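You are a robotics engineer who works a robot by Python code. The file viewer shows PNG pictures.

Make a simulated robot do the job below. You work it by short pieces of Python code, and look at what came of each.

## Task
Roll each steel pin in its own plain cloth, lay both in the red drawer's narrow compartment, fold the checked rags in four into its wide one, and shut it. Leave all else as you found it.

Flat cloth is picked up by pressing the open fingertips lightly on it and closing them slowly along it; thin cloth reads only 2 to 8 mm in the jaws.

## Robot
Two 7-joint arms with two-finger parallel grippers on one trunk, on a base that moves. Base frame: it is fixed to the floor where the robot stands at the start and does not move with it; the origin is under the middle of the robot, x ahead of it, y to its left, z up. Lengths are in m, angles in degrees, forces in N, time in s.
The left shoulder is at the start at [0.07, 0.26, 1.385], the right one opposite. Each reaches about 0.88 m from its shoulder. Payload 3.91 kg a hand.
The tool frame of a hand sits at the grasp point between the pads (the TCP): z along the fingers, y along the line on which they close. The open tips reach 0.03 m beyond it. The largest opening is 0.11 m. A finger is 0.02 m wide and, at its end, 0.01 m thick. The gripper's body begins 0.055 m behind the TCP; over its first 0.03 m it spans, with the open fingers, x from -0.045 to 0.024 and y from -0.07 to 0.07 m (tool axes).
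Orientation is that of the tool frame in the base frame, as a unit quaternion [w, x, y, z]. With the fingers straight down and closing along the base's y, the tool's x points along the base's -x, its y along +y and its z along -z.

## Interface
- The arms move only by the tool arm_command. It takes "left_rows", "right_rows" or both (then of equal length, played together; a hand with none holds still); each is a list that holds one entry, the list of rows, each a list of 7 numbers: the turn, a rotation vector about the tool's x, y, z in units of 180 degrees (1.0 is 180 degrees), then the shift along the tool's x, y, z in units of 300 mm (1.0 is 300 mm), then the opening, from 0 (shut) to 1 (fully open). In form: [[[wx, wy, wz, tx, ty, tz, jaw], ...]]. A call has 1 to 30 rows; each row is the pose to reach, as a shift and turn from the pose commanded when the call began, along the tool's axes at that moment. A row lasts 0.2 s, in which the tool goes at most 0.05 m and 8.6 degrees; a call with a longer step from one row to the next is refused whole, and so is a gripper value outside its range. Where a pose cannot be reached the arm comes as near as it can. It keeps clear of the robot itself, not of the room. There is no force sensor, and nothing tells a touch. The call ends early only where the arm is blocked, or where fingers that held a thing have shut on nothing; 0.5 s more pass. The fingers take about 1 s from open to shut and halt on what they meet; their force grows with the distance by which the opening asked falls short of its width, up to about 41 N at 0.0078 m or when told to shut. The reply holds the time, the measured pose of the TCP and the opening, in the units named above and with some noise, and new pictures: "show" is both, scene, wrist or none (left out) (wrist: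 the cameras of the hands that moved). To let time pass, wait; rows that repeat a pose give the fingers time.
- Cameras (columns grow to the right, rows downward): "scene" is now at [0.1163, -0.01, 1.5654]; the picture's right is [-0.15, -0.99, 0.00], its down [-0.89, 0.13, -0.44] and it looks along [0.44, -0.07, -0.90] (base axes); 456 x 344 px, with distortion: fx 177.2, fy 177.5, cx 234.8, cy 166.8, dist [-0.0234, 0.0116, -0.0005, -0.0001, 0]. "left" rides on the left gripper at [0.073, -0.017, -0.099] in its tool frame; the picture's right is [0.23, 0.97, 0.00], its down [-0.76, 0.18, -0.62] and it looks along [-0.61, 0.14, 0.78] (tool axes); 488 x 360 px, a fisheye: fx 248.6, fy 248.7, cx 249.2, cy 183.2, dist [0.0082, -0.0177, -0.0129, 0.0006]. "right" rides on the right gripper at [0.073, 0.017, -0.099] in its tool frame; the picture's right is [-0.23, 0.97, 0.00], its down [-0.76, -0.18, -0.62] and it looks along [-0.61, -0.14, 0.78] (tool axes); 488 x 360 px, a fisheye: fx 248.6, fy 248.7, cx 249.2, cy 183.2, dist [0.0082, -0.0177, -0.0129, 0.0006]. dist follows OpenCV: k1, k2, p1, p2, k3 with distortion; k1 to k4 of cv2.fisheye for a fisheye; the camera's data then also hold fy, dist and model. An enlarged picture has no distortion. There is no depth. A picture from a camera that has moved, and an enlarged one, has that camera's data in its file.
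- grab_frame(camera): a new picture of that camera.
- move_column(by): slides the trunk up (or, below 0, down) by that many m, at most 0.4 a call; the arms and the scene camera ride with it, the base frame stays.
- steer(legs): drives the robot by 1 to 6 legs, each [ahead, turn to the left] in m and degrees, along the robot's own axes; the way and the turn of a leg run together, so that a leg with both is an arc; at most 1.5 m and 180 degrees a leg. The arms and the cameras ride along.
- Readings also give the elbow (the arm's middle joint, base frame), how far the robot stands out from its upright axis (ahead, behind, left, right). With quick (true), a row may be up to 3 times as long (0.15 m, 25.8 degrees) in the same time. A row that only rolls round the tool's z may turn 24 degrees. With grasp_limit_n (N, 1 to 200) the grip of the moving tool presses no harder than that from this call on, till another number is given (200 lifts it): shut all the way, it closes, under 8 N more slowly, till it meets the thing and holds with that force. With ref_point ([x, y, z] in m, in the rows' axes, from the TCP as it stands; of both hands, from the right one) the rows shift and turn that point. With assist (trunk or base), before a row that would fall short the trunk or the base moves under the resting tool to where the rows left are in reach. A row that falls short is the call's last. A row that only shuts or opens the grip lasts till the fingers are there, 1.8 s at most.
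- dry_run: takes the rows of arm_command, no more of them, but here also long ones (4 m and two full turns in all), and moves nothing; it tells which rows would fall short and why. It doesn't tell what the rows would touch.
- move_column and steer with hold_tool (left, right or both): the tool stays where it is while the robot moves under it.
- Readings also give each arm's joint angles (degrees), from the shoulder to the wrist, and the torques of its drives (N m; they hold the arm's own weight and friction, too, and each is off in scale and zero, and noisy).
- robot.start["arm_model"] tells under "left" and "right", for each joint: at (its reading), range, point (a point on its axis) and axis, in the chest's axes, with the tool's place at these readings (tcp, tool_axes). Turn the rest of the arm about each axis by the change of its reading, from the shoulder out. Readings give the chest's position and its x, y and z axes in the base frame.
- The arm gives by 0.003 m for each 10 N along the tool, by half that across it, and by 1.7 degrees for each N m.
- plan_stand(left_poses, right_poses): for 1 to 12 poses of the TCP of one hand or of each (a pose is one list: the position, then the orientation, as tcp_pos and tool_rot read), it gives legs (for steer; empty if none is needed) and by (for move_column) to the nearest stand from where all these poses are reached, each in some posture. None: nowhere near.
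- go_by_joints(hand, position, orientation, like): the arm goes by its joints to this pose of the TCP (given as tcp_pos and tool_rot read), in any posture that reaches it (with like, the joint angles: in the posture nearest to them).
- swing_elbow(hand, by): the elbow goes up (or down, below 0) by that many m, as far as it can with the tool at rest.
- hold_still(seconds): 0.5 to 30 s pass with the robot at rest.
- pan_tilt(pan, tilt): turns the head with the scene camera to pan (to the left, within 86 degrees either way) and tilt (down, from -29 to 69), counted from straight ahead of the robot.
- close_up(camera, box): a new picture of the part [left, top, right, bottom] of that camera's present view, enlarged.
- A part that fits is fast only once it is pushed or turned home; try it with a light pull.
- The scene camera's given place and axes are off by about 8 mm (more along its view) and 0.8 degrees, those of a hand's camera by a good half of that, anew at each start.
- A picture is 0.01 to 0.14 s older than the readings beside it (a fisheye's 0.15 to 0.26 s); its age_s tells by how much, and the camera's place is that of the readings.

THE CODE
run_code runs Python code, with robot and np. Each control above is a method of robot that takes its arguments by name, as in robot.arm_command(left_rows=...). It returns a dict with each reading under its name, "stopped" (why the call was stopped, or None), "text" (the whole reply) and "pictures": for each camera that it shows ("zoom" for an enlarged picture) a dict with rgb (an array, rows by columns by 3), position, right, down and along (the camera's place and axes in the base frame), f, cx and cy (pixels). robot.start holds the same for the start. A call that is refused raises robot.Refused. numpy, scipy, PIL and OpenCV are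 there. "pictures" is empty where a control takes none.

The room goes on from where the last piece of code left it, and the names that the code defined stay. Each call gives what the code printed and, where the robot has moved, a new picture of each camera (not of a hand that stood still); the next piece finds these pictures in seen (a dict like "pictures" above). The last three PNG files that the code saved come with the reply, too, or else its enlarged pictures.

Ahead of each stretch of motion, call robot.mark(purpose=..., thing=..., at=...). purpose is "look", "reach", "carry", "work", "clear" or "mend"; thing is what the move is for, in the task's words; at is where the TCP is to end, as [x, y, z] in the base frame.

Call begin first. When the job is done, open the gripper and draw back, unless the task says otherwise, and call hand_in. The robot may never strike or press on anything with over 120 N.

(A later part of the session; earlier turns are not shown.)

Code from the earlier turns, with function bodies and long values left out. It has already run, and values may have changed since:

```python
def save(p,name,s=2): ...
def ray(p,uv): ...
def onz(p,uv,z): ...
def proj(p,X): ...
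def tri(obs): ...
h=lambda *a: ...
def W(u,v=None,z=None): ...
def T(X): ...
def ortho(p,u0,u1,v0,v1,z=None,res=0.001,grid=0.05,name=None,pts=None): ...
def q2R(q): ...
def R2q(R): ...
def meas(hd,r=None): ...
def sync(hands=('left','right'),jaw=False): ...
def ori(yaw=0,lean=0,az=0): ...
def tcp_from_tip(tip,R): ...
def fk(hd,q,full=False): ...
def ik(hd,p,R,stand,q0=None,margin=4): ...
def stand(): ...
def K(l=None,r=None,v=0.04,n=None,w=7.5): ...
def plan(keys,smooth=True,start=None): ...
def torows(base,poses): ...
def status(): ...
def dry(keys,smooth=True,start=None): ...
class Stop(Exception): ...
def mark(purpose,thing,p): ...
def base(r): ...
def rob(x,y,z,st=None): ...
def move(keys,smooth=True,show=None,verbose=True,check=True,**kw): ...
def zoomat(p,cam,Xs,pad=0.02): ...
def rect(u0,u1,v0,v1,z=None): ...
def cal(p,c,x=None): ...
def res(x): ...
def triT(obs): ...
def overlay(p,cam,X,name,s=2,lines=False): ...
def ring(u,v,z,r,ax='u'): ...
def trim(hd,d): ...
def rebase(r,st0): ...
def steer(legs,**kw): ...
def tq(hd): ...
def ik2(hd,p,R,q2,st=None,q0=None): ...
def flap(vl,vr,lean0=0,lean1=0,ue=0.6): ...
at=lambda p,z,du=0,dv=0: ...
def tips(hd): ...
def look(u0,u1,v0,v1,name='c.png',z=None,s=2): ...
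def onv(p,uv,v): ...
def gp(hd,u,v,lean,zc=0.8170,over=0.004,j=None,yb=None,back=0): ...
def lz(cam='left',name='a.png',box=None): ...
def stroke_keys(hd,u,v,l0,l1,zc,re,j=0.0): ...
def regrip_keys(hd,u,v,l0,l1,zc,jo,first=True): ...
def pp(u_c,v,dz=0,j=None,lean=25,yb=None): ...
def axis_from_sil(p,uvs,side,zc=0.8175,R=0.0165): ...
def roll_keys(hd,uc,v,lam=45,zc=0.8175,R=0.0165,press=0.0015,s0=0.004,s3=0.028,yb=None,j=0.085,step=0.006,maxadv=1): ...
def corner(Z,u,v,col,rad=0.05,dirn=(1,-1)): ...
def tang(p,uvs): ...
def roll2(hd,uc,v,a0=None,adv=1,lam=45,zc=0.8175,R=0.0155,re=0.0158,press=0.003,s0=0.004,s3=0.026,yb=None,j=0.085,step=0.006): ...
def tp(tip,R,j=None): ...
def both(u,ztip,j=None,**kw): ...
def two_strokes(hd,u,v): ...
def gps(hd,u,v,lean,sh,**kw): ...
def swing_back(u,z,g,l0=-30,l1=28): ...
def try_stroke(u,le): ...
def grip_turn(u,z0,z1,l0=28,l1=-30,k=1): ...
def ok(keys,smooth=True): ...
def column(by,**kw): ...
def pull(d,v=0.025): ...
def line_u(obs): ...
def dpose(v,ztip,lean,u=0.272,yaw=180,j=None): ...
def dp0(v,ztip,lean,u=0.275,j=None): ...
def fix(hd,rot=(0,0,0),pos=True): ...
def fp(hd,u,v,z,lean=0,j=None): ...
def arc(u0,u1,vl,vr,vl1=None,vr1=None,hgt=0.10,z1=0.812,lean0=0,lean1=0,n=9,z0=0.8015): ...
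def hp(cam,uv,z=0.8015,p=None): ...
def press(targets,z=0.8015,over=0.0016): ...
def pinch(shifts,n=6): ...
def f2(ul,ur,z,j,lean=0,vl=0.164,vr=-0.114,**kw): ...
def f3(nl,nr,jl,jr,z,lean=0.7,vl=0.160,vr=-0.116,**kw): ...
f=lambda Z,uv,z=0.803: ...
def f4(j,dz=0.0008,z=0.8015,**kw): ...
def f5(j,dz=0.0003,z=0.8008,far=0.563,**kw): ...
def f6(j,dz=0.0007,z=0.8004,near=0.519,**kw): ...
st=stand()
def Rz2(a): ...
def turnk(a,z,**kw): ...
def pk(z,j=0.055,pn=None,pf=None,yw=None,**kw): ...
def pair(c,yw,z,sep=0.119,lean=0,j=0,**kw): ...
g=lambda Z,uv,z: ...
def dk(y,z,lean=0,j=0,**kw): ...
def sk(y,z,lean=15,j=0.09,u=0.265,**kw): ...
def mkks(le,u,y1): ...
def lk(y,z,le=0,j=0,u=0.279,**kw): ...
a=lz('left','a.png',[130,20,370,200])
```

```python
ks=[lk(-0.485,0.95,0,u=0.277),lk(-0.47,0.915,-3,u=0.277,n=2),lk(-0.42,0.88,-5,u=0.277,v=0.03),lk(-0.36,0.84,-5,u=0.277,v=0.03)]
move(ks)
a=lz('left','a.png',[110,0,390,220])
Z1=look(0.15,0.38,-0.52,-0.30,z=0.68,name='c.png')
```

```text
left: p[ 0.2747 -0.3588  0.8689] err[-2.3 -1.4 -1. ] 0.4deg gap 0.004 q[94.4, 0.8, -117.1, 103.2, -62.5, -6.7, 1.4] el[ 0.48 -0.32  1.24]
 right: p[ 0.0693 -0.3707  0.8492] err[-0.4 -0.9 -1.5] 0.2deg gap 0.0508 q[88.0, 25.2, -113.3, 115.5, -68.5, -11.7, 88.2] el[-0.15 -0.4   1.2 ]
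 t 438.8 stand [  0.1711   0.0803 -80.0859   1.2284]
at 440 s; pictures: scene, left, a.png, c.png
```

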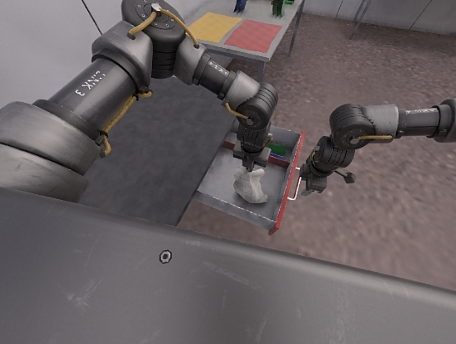

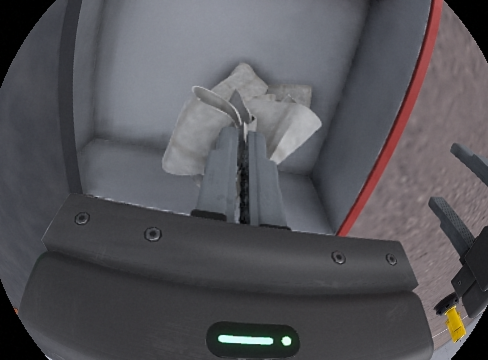

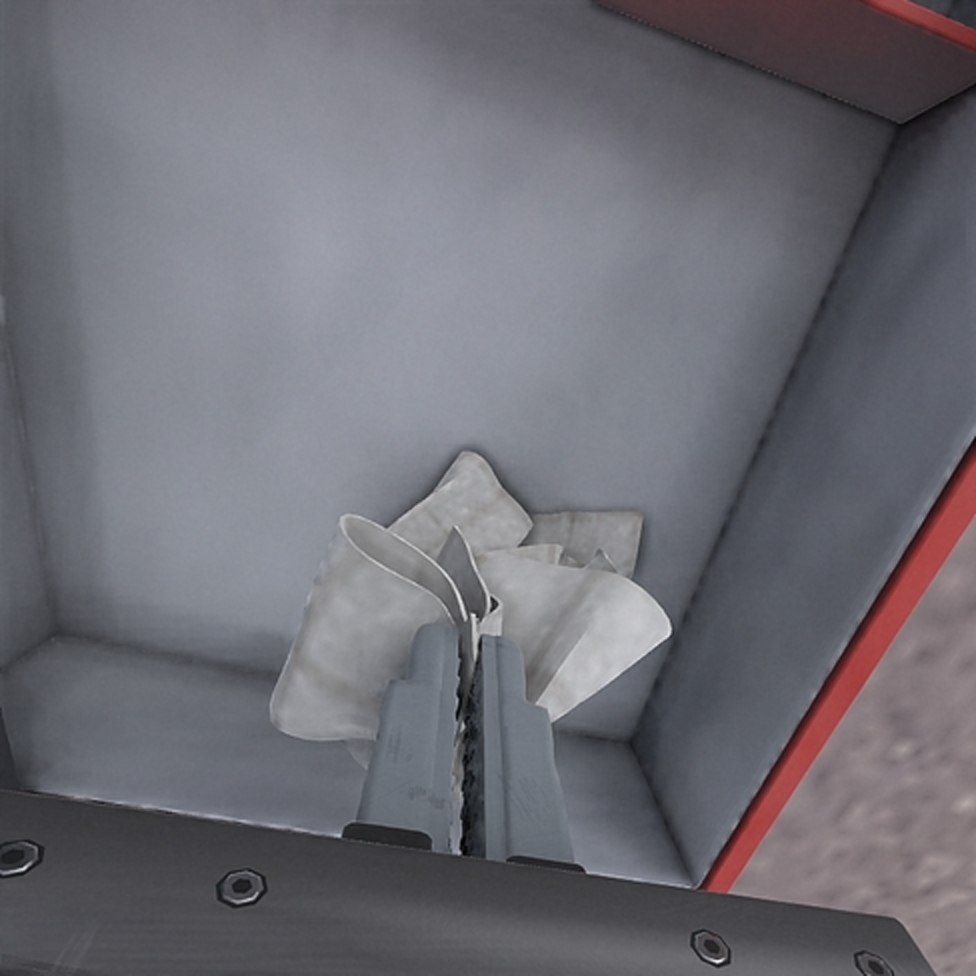

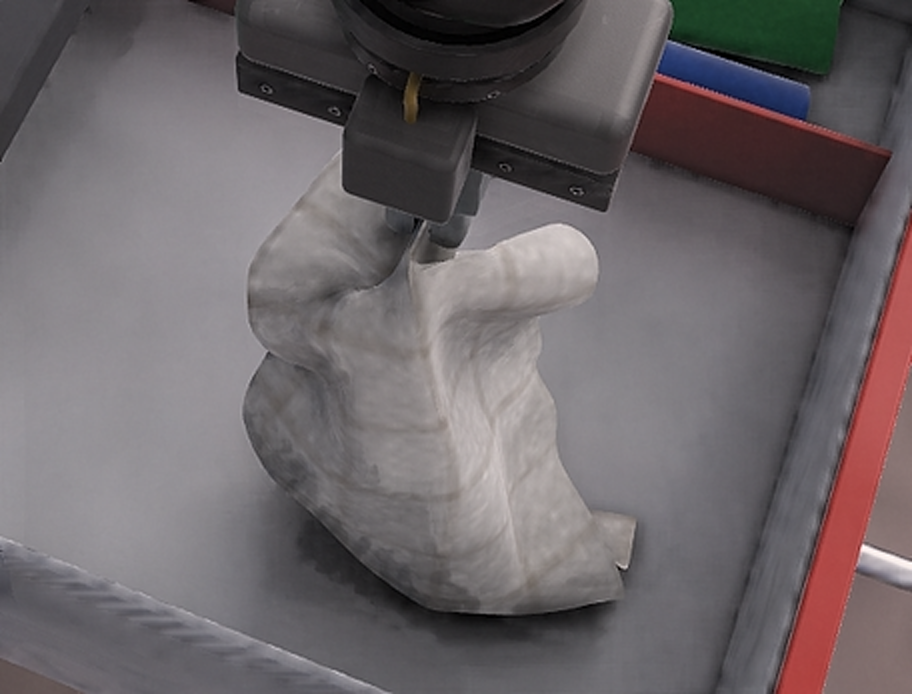

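```python
qL=[80,5,-115,115,-70,-20,20]
s2=(st[0],st[1],-8,1.33)
for p,le in (((0.60,0.10,1.13),0),((0.42,0.11,1.13),15),((0.42,0.11,1.0),15),((0.43,0.11,0.83),10),((0.45,0.10,0.81),10),((0.6,0.09,0.81),5),((0.80,0.08,0.803),0)):
    k=tp(p,ori(-180,le,180));print(p,le,ik('left',k[0],k[1],s2,qL))
print(ok([lk(-0.40,0.93,0,u=0.277),lk(-0.36,1.03,8,u=0.29)]))
```

```text
(0.6, 0.1, 1.13) 0 (array([110.,  13., -96., 118., -79.,  17.,  24.]), 0.0, 0.0, array([0.634, 0.334, 1.456]))
(0.42, 0.11, 1.13) 15 (array([ 150.,  -11., -140.,  140.,   -1.,   20.,   49.]), 0.0017, 0.5, array([0.468, 0.211, 1.636]))
(0.42, 0.11, 1.0) 15 (array([  93.,    5., -105.,  137.,  -67.,    1.,   48.]), 0.0, 0.0, array([0.652, 0.278, 1.339]))
(0.43, 0.11, 0.83) 10 (array([  70.,    5., -117.,  117.,  -67.,  -22.,   28.]), 0.0, 0.0, array([0.625, 0.283, 1.188]))
(0.45, 0.1, 0.81) 10 (array([  69.,    5., -118.,  110.,  -65.,  -20.,   21.]), 0.0, 0.0, array([0.622, 0.285, 1.181]))
(0.6, 0.09, 0.81) 5 (array([  75.,    6., -117.,   89.,  -61.,   -9.,    1.]), 0.0, 0.0, array([0.638, 0.293, 1.221]))
(0.8, 0.08, 0.803) 0 (array([  75.,  -11., -139.,   31.,  -49.,   27.,  -23.]), 0.0, 0.0, array([0.609, 0.19 , 1.212]))
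True
at 440 s; pictures: scene
```

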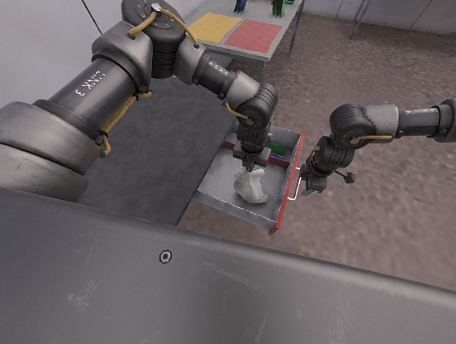

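```python
mark('mend','white checked rag',(0.80,0.09,0.835))
move([lk(-0.365,0.93,0,u=0.28),lk(-0.35,1.03,8,u=0.29)],verbose=False)
column(0.10)
r=steer([[0,72]])
Zs=look(0.42,1.05,-0.25,0.4)
```

```text
left: p[ 0.2881 -0.3557  1.1577] err[-1.8 -1.7 -1.6] 0.5deg gap 0.004 q[116.0, 4.8, -109.0, 102.6, -67.9, 29.7, -1.7] el[ 0.5  -0.28  1.49]
 right: p[ 0.0691 -0.3709  0.9484] err[-0.4 -1.4 -1.9] 0.3deg gap 0.0508 q[87.6, 25.2, -113.1, 115.3, -68.6, -11.9, 88.0] el[-0.15 -0.4   1.3 ]
 t 444.4 stand [  0.171    0.0797 -80.0939   1.3298]
 left: p[0.6219 0.0583 1.1587] err[ 1.4 -2.3 -0.7] 0.4deg gap 0.004 q[116.1, 4.8, -109.0, 102.6, -68.0, 29.8, -1.9] el[0.62 0.28 1.49]
 right: p[ 0.5695 -0.1543  0.9488] err[ 1.5 -0.3 -1.6] 0.4deg gap 0.0508 q[87.6, 25.1, -113.0, 115.3, -68.7, -11.9, 88.1] el[ 0.54 -0.37  1.3 ]
 t 448.4 stand [ 0.1713  0.0798 -7.874   1.3299]
at 450 s; pictures: scene, right, left, c.png
```

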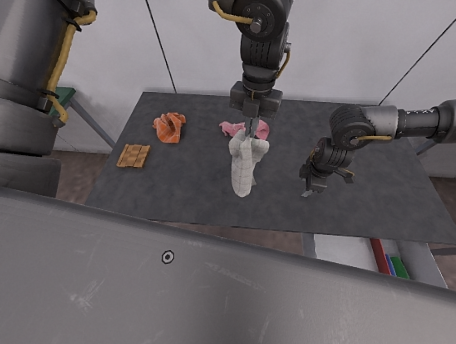

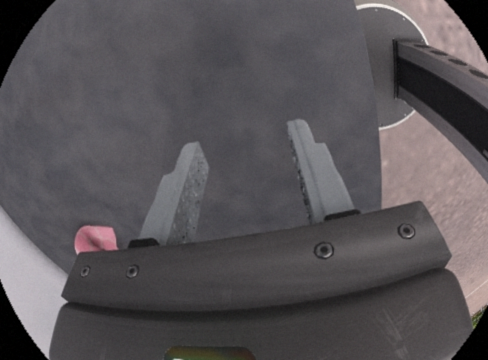

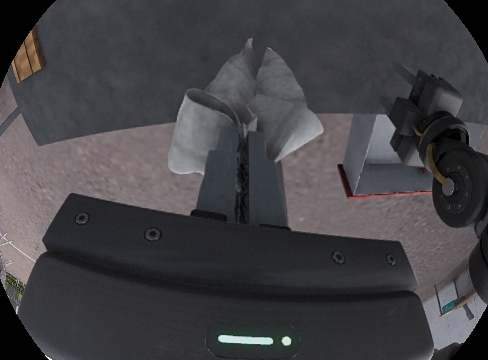

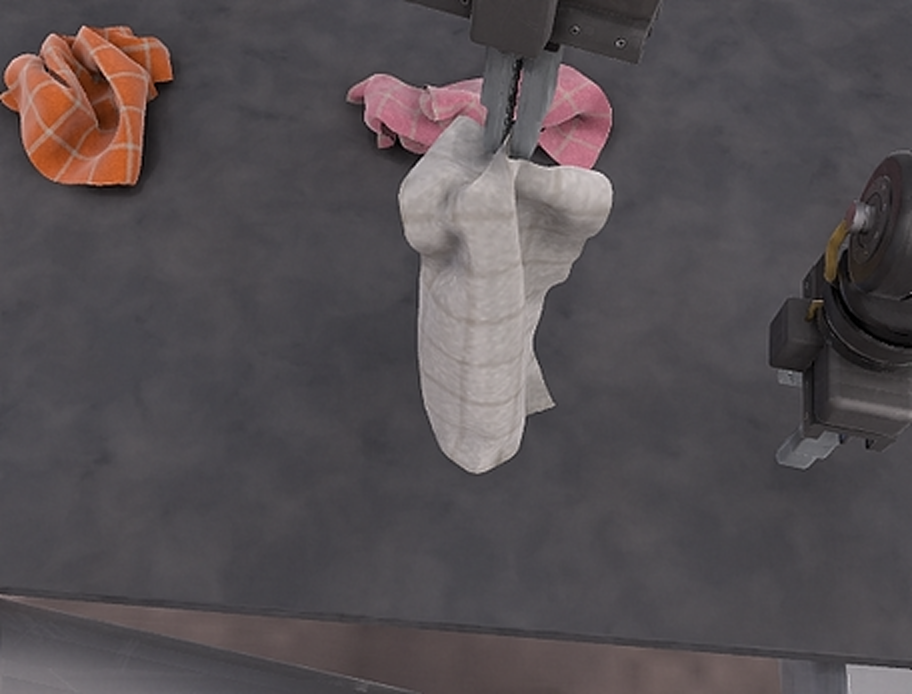

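```python
def ek(u,v,z,le,**kw): return K(l=tp((u,v,z),ori(-180,le,180),0),**kw)
ks=[ek(0.50,0.11,1.11,14),ek(0.405,0.125,1.0,20),ek(0.39,0.125,0.90,18),ek(0.40,0.12,0.84,12),ek(0.435,0.115,0.825,8,v=0.02)]
dry(ks)
```

```text
Traceback (most recent call last):
  File "code145", line 3, in <module>
    ks=[ek(0.50,0.11,1.11,14),ek(0.405,0.125,1.0,20),ek(0.39,0.125,0.90,18),ek(0.40,0.12,0.84,12),ek(0.435,0.115,0.825,8,v=0.02)]
                                                                                                  ~~^^^^^^^^^^^^^^^^^^^^^^^^^^^^
TypeError: ek() got multiple values for argument 'v'
at 450 s; pictures: none, as the robot has not moved
```

```python
def ek(x,y,z,le,j=0,**kw): return K(l=tp((x,y,z),ori(-180,le,180),j),**kw)
ks=[ek(0.50,0.11,1.11,14),ek(0.405,0.125,1.0,20),ek(0.39,0.125,0.90,18),ek(0.40,0.12,0.845,12),ek(0.44,0.115,0.828,8,v=0.02)]
move(ks)
a=lz('left','a.png',[110,0,390,220])
Zs=look(0.36,0.65,-0.05,0.3)
```

```text
left: p[0.4452 0.1099 0.8571] err[ 1.  -5.1 -0.6] 0.5deg gap 0.004 q[74.2, 2.7, -123.2, 117.0, -61.1, -22.1, 28.6] el[0.63 0.27 1.21]
 right: p[ 0.5694 -0.1542  0.9488] err[ 1.4 -0.2 -1.6] 0.2deg gap 0.0508 q[87.6, 25.1, -113.0, 115.3, -68.7, -11.9, 88.1] el[ 0.54 -0.37  1.3 ]
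 t 453.4 stand [ 0.1714  0.0801 -7.9174  1.3298]
at 455 s; pictures: scene, left, a.png, c.png
```

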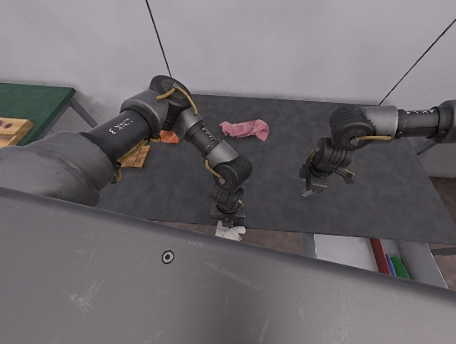

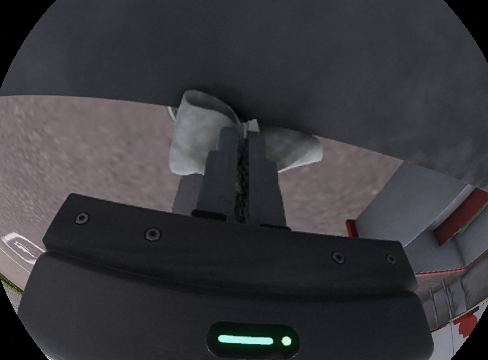

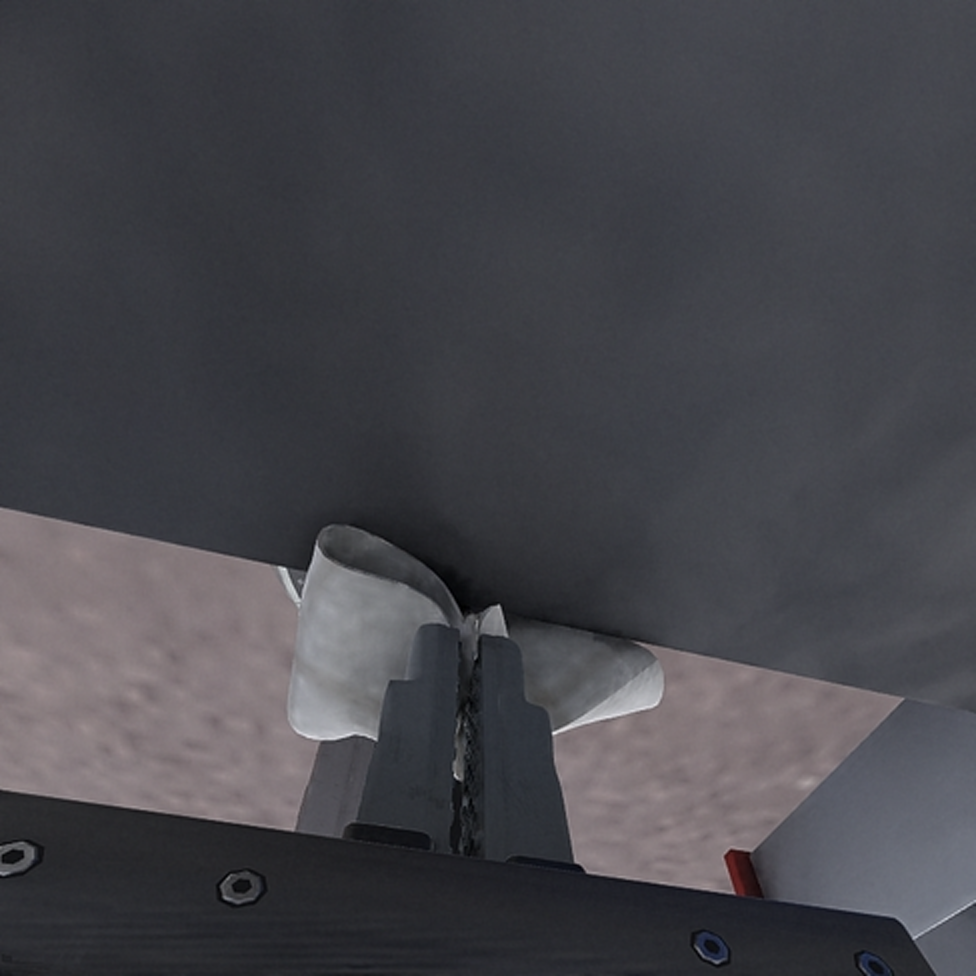

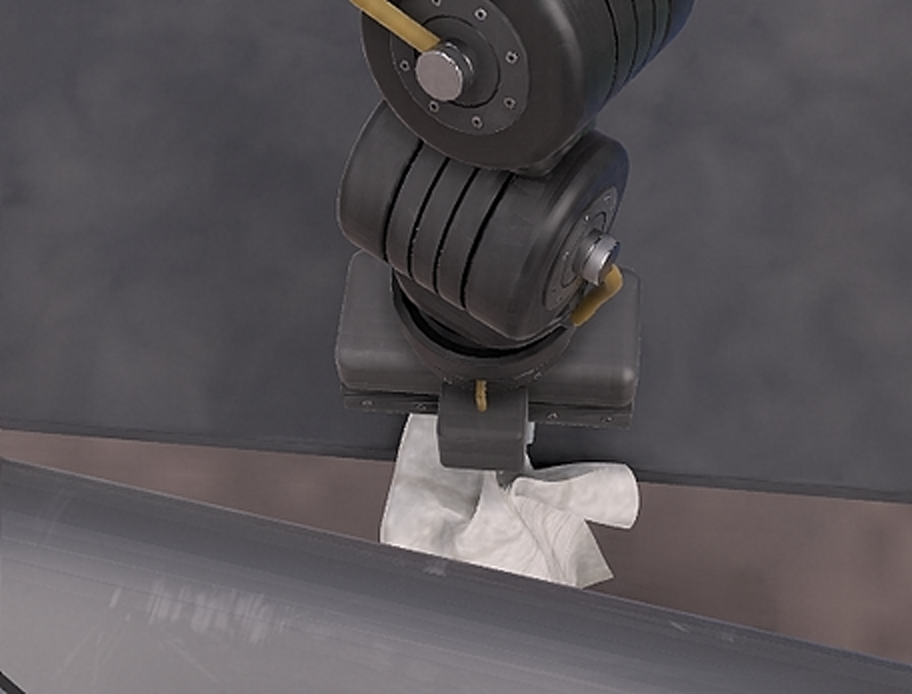

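```python
move([ek(0.445,0.115,0.865,8,v=0.025),ek(0.485,0.112,0.868,8,v=0.025),ek(0.49,0.11,0.825,6,v=0.02)])
a=lz('left','a.png',[110,0,390,220])
Zs=look(0.36,0.65,-0.05,0.3)
```

```text
left: p[0.4939 0.106  0.8541] err[ 0.8 -4.  -0.7] 0.6deg gap 0.004 q[76.2, 4.7, -122.7, 111.3, -59.7, -19.5, 21.5] el[0.64 0.28 1.22]
 right: p[ 0.5694 -0.1541  0.949 ] err[ 1.3 -0.1 -1.4] 0.2deg gap 0.0508 q[87.6, 25.1, -113.0, 115.3, -68.7, -11.9, 88.1] el[ 0.54 -0.37  1.3 ]
 t 458.5 stand [ 0.1713  0.0804 -7.9174  1.3301]
at 461 s; pictures: scene, left, a.png, c.png
```

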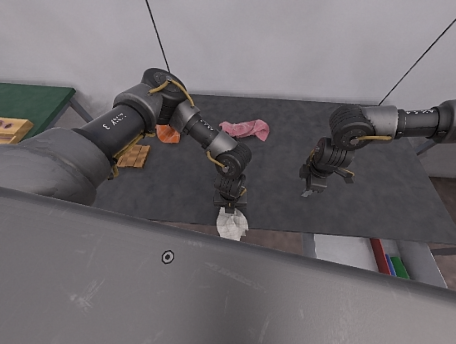

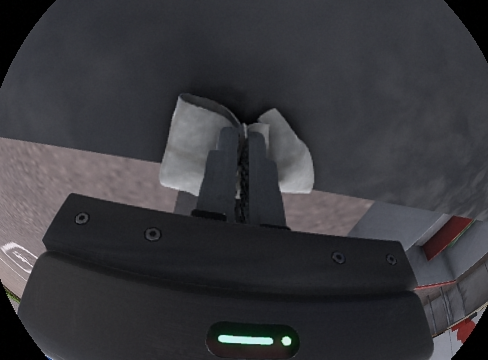

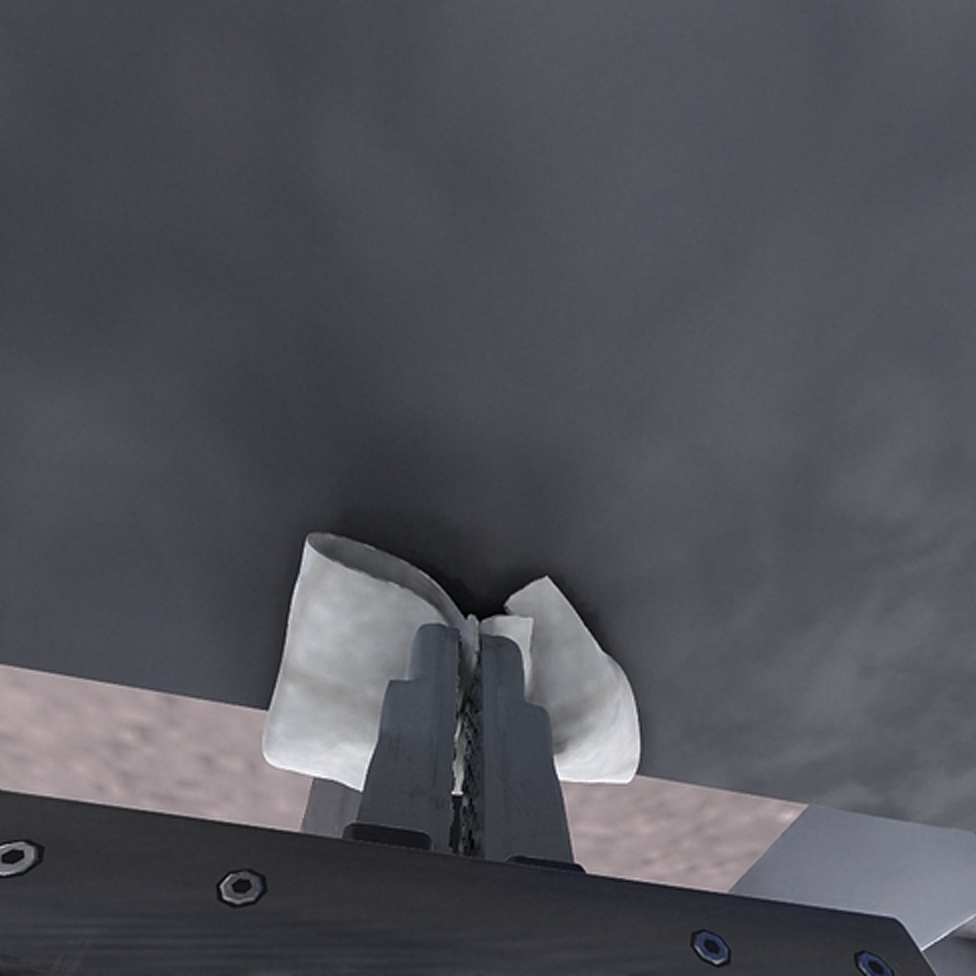

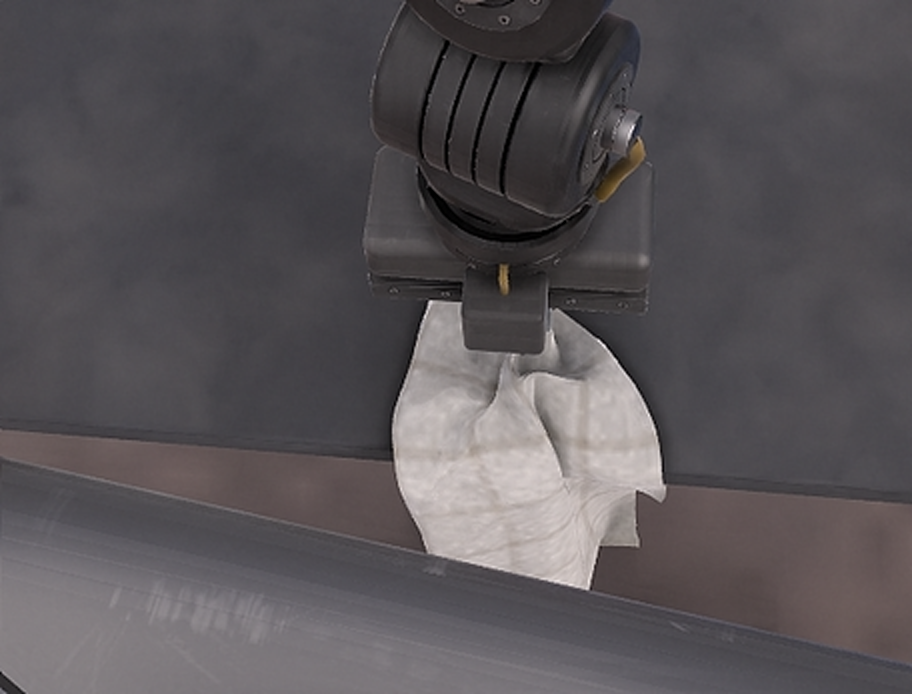

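```python
move([ek(0.53,0.108,0.816,4,v=0.02),ek(0.66,0.10,0.814,0,v=0.025)])
Zs=look(0.38,0.72,-0.08,0.3)
```

```text
left: p[0.6615 0.0963 0.843 ] err[ 1.5 -3.7 -1. ] 0.4deg gap 0.004 q[79.6, 5.5, -123.0, 83.3, -54.9, -6.5, -3.0] el[0.64 0.29 1.25]
 right: p[ 0.5695 -0.1543  0.9488] err[ 1.5 -0.3 -1.6] 0.2deg gap 0.0508 q[87.6, 25.1, -113.0, 115.3, -68.7, -11.9, 88.1] el[ 0.54 -0.37  1.3 ]
 t 462.9 stand [ 0.1715  0.0801 -7.9174  1.3302]
at 464 s; pictures: scene, left, c.png
```

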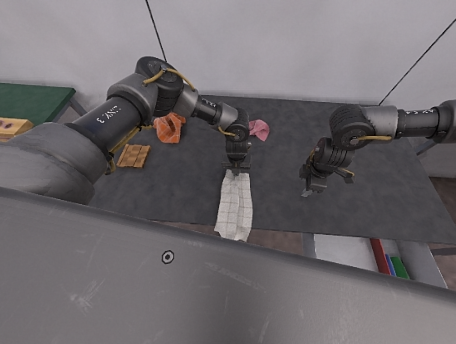

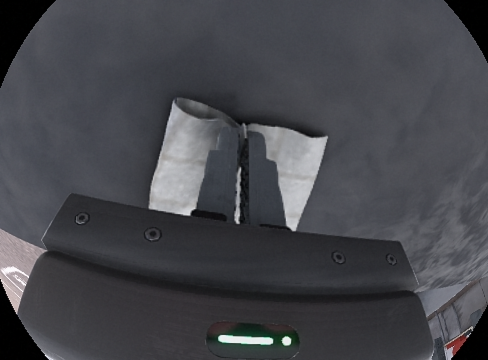

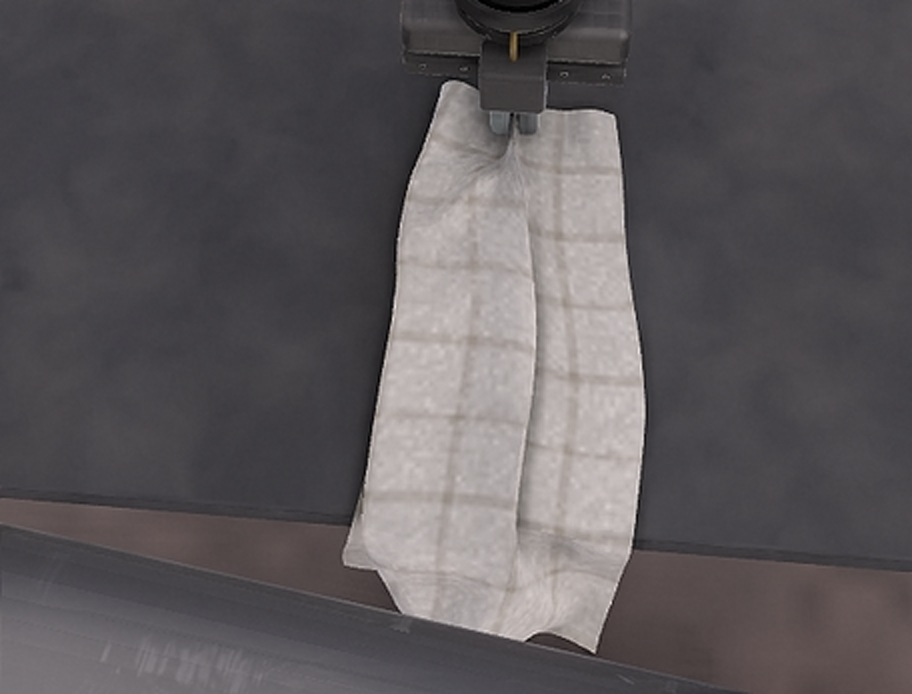

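```python
move([ek(0.785,0.095,0.812,-3,v=0.028),ek(0.79,0.095,0.804,0,n=2),ek(0.79,0.095,0.8018,0,n=1),ek(0.79,0.095,0.8018,0,j=0.052,n=7)],smooth=False)
a=lz('left','a.png',[110,0,390,220])
Zs=look(0.42,0.85,-0.08,0.3,name=None);ortho(Zs,0.42,0.86,-0.08,0.28,z=0.803,res=0.0005,name='c.png');
```

```text
left: p[0.7913 0.0905 0.8335] err[ 1.3 -4.5  1.7] 0.3deg gap 0.0521 q[74.5, -6.4, -126.5, 35.5, -55.9, 17.5, -29.8] el[0.62 0.21 1.21]
 right: p[ 0.5688 -0.1545  0.949 ] err[ 0.7 -0.4 -1.4] 0.4deg gap 0.0508 q[87.6, 25.1, -113.0, 115.3, -68.7, -11.9, 88.1] el[ 0.54 -0.37  1.3 ]
 t 466.6 stand [ 0.1705  0.0799 -7.9229  1.3299]
at 467 s; pictures: scene, left, a.png, c.png
```

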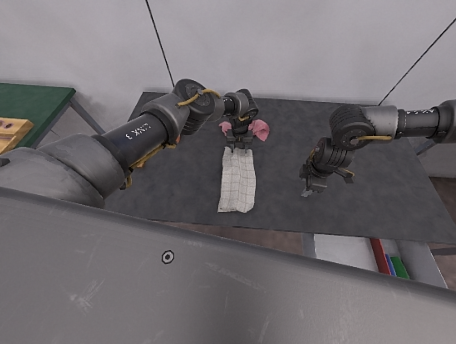

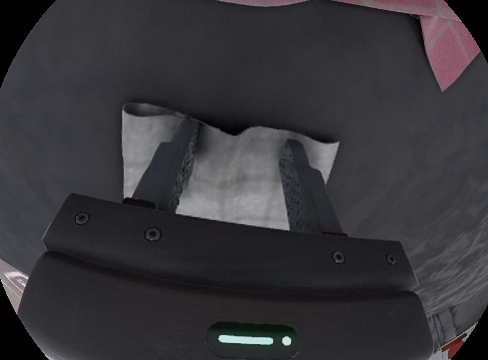

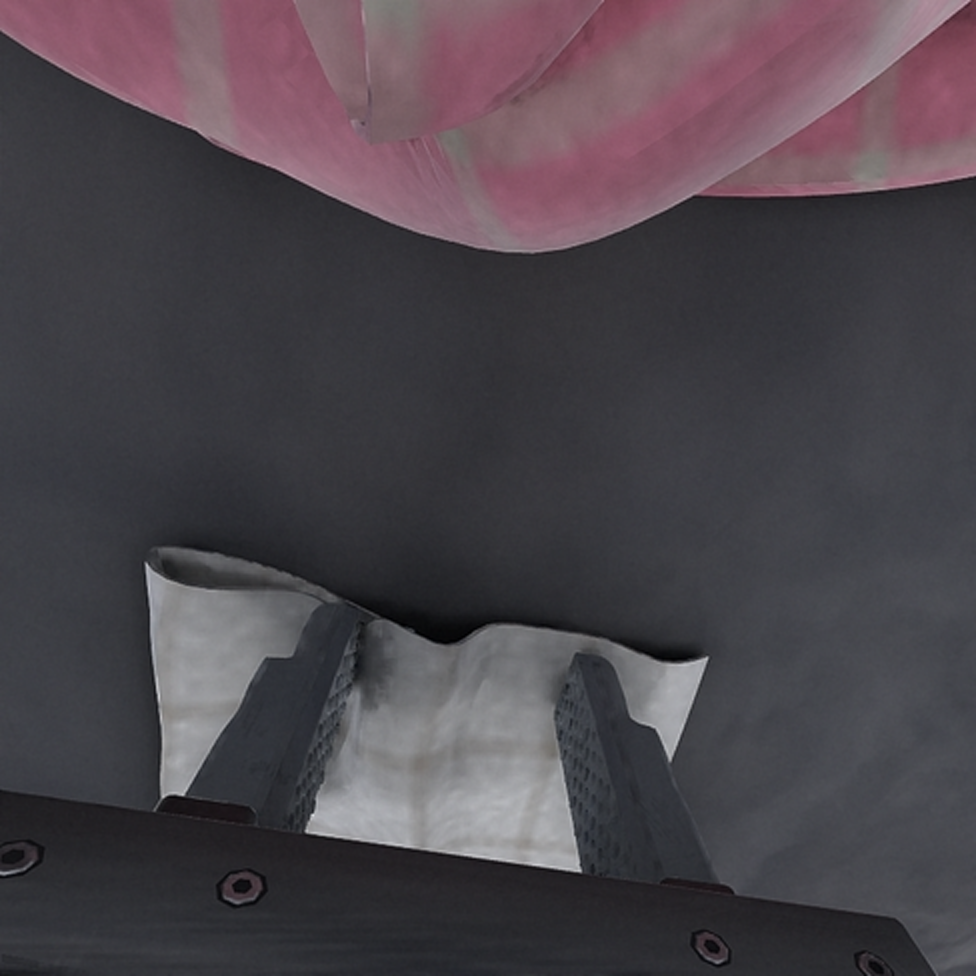

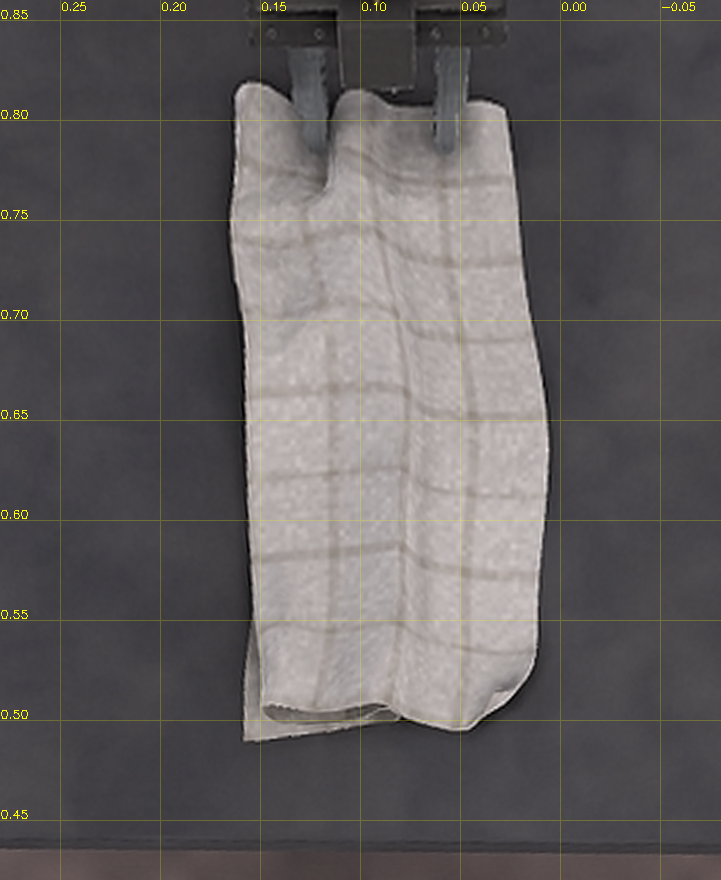

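```python
Z1=look(0.47,0.58,-0.01,0.18,name='c.png')
b=lz('right','b.png',[120,150,360,330])
```

```text
at 467 s; pictures: c.png, b.png
```

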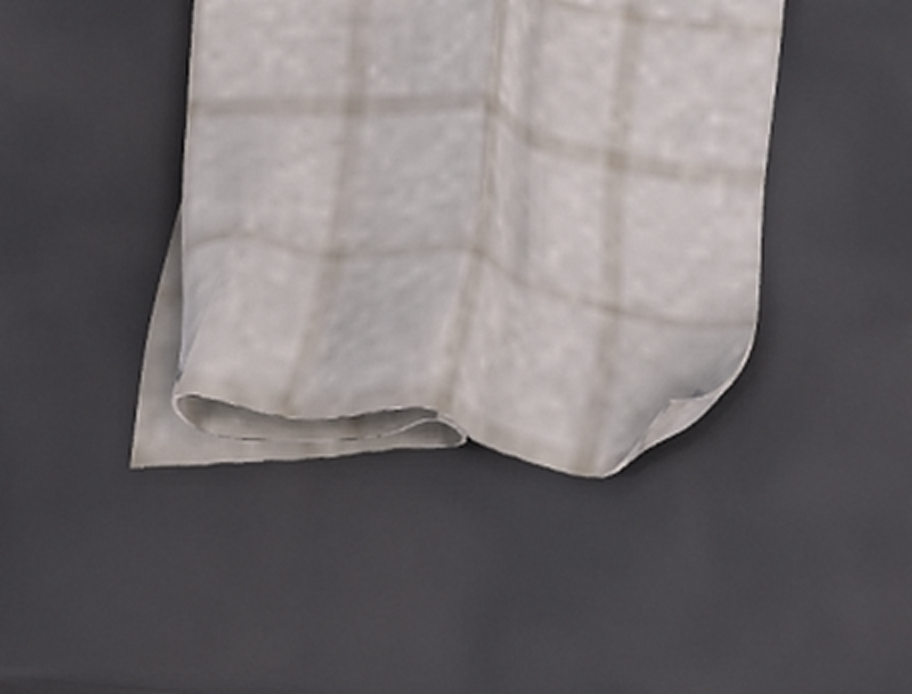

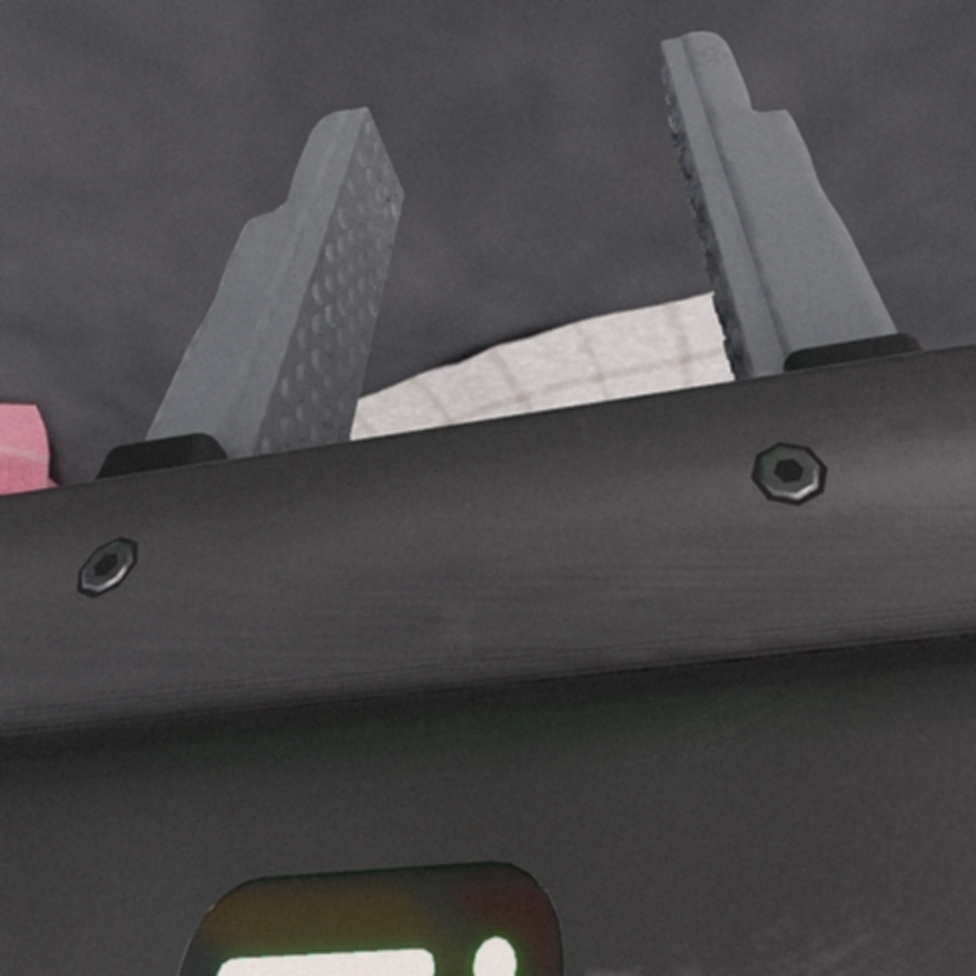

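```python
a=lz('left','a.png',[205,95,345,175])
Z1=look(0.60,0.84,-0.02,0.18,name='c.png')
```

```text
at 467 s; pictures: a.png, c.png
```

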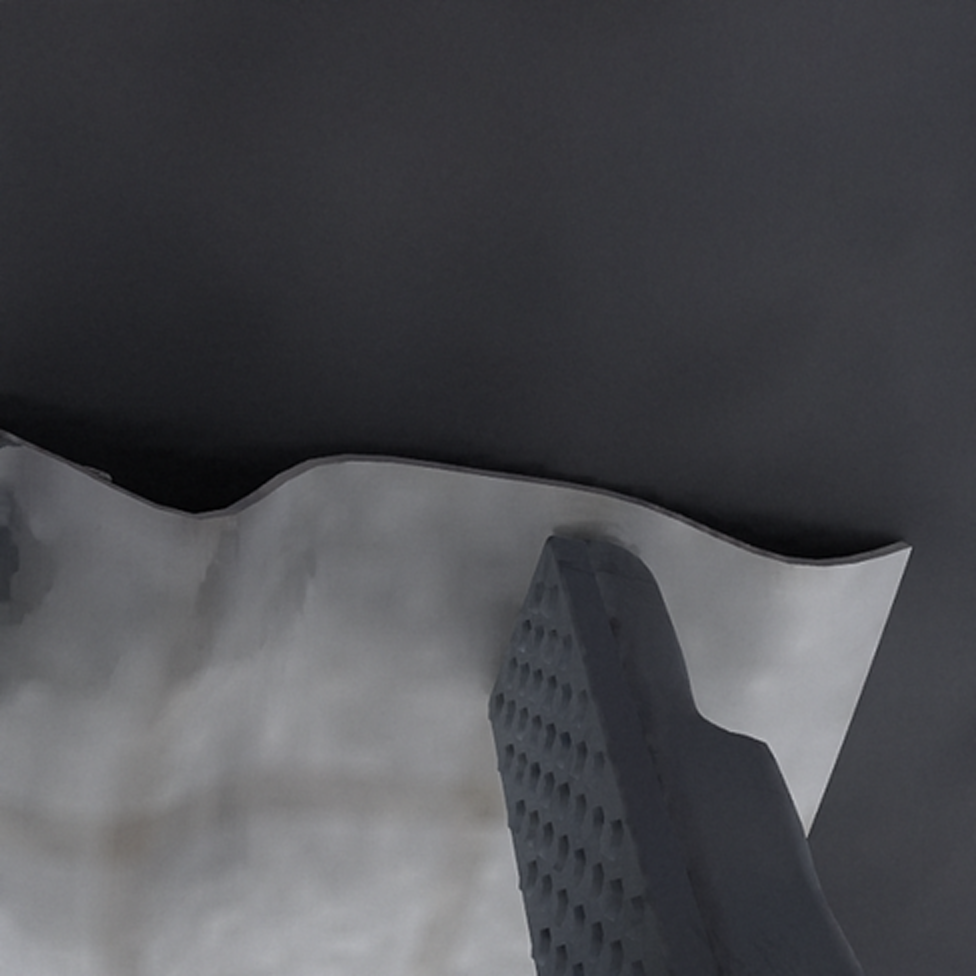

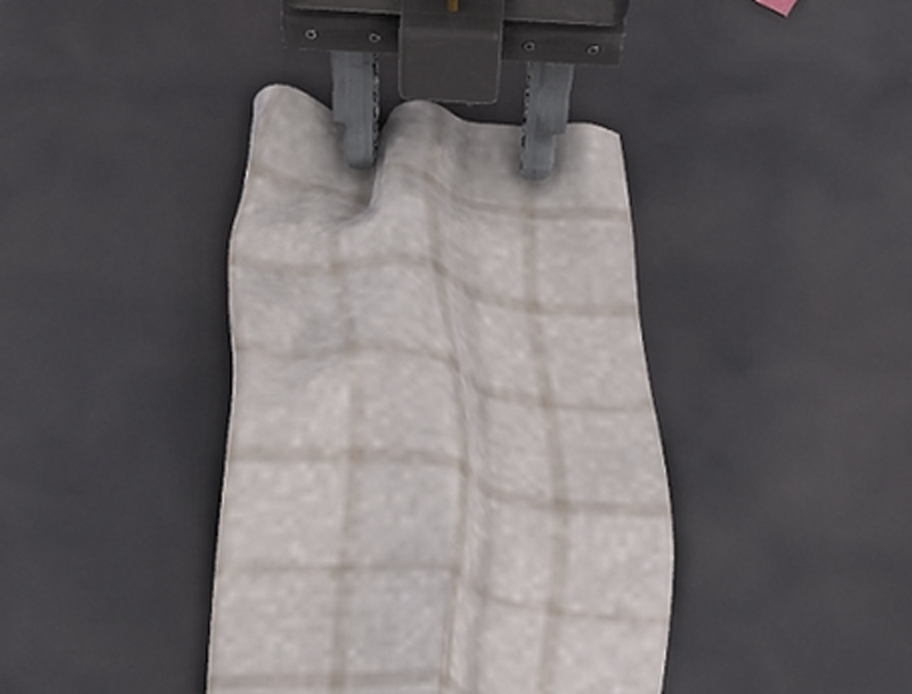

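```python
mark('mend','white checked rag',(0.535,0.04,0.832))
PL=np.array([0.791,0.059]);PR=np.array([0.535,0.040])
ks=[K(l=tp((0.79,0.095,0.82),ori(-180),0.052),r=tp((0.56,-0.12,0.91),ori(105),0.05)),
    K(l=tp((*PL,0.822),ori(-180),0.046),r=tp((0.54,0.02,0.86),ori(165),0.046),w=8.3),
    K(l=tp((*PL,0.812),ori(-180),0.046),r=tp((*PR,0.818),ori(180),0.046),w=8.3)]
move(ks)
a=lz('left','a.png',[130,20,370,230]);b=lz('right','b.png',[130,20,370,230])
Z1=look(0.46,0.84,-0.04,0.2,name='c.png')
```

```text
left: p[0.7918 0.0557 0.8412] err[ 0.8 -3.3 -0.8] 0.3deg gap 0.0465 q[73.6, -13.2, -130.6, 26.4, -56.5, 23.1, -29.3] el[0.6  0.17 1.21]
 right: p[0.5363 0.0404 0.847 ] err[ 1.3  0.4 -1. ] 0.2deg gap 0.0477 q[78.3, -8.4, -124.0, 94.8, -58.5, -14.0, 4.6] el[ 0.57 -0.16  1.24]
 t 470.2 stand [ 0.1713  0.0804 -7.9174  1.3292]
at 470 s; pictures: scene, right, left, a.png, b.png, c.png
```

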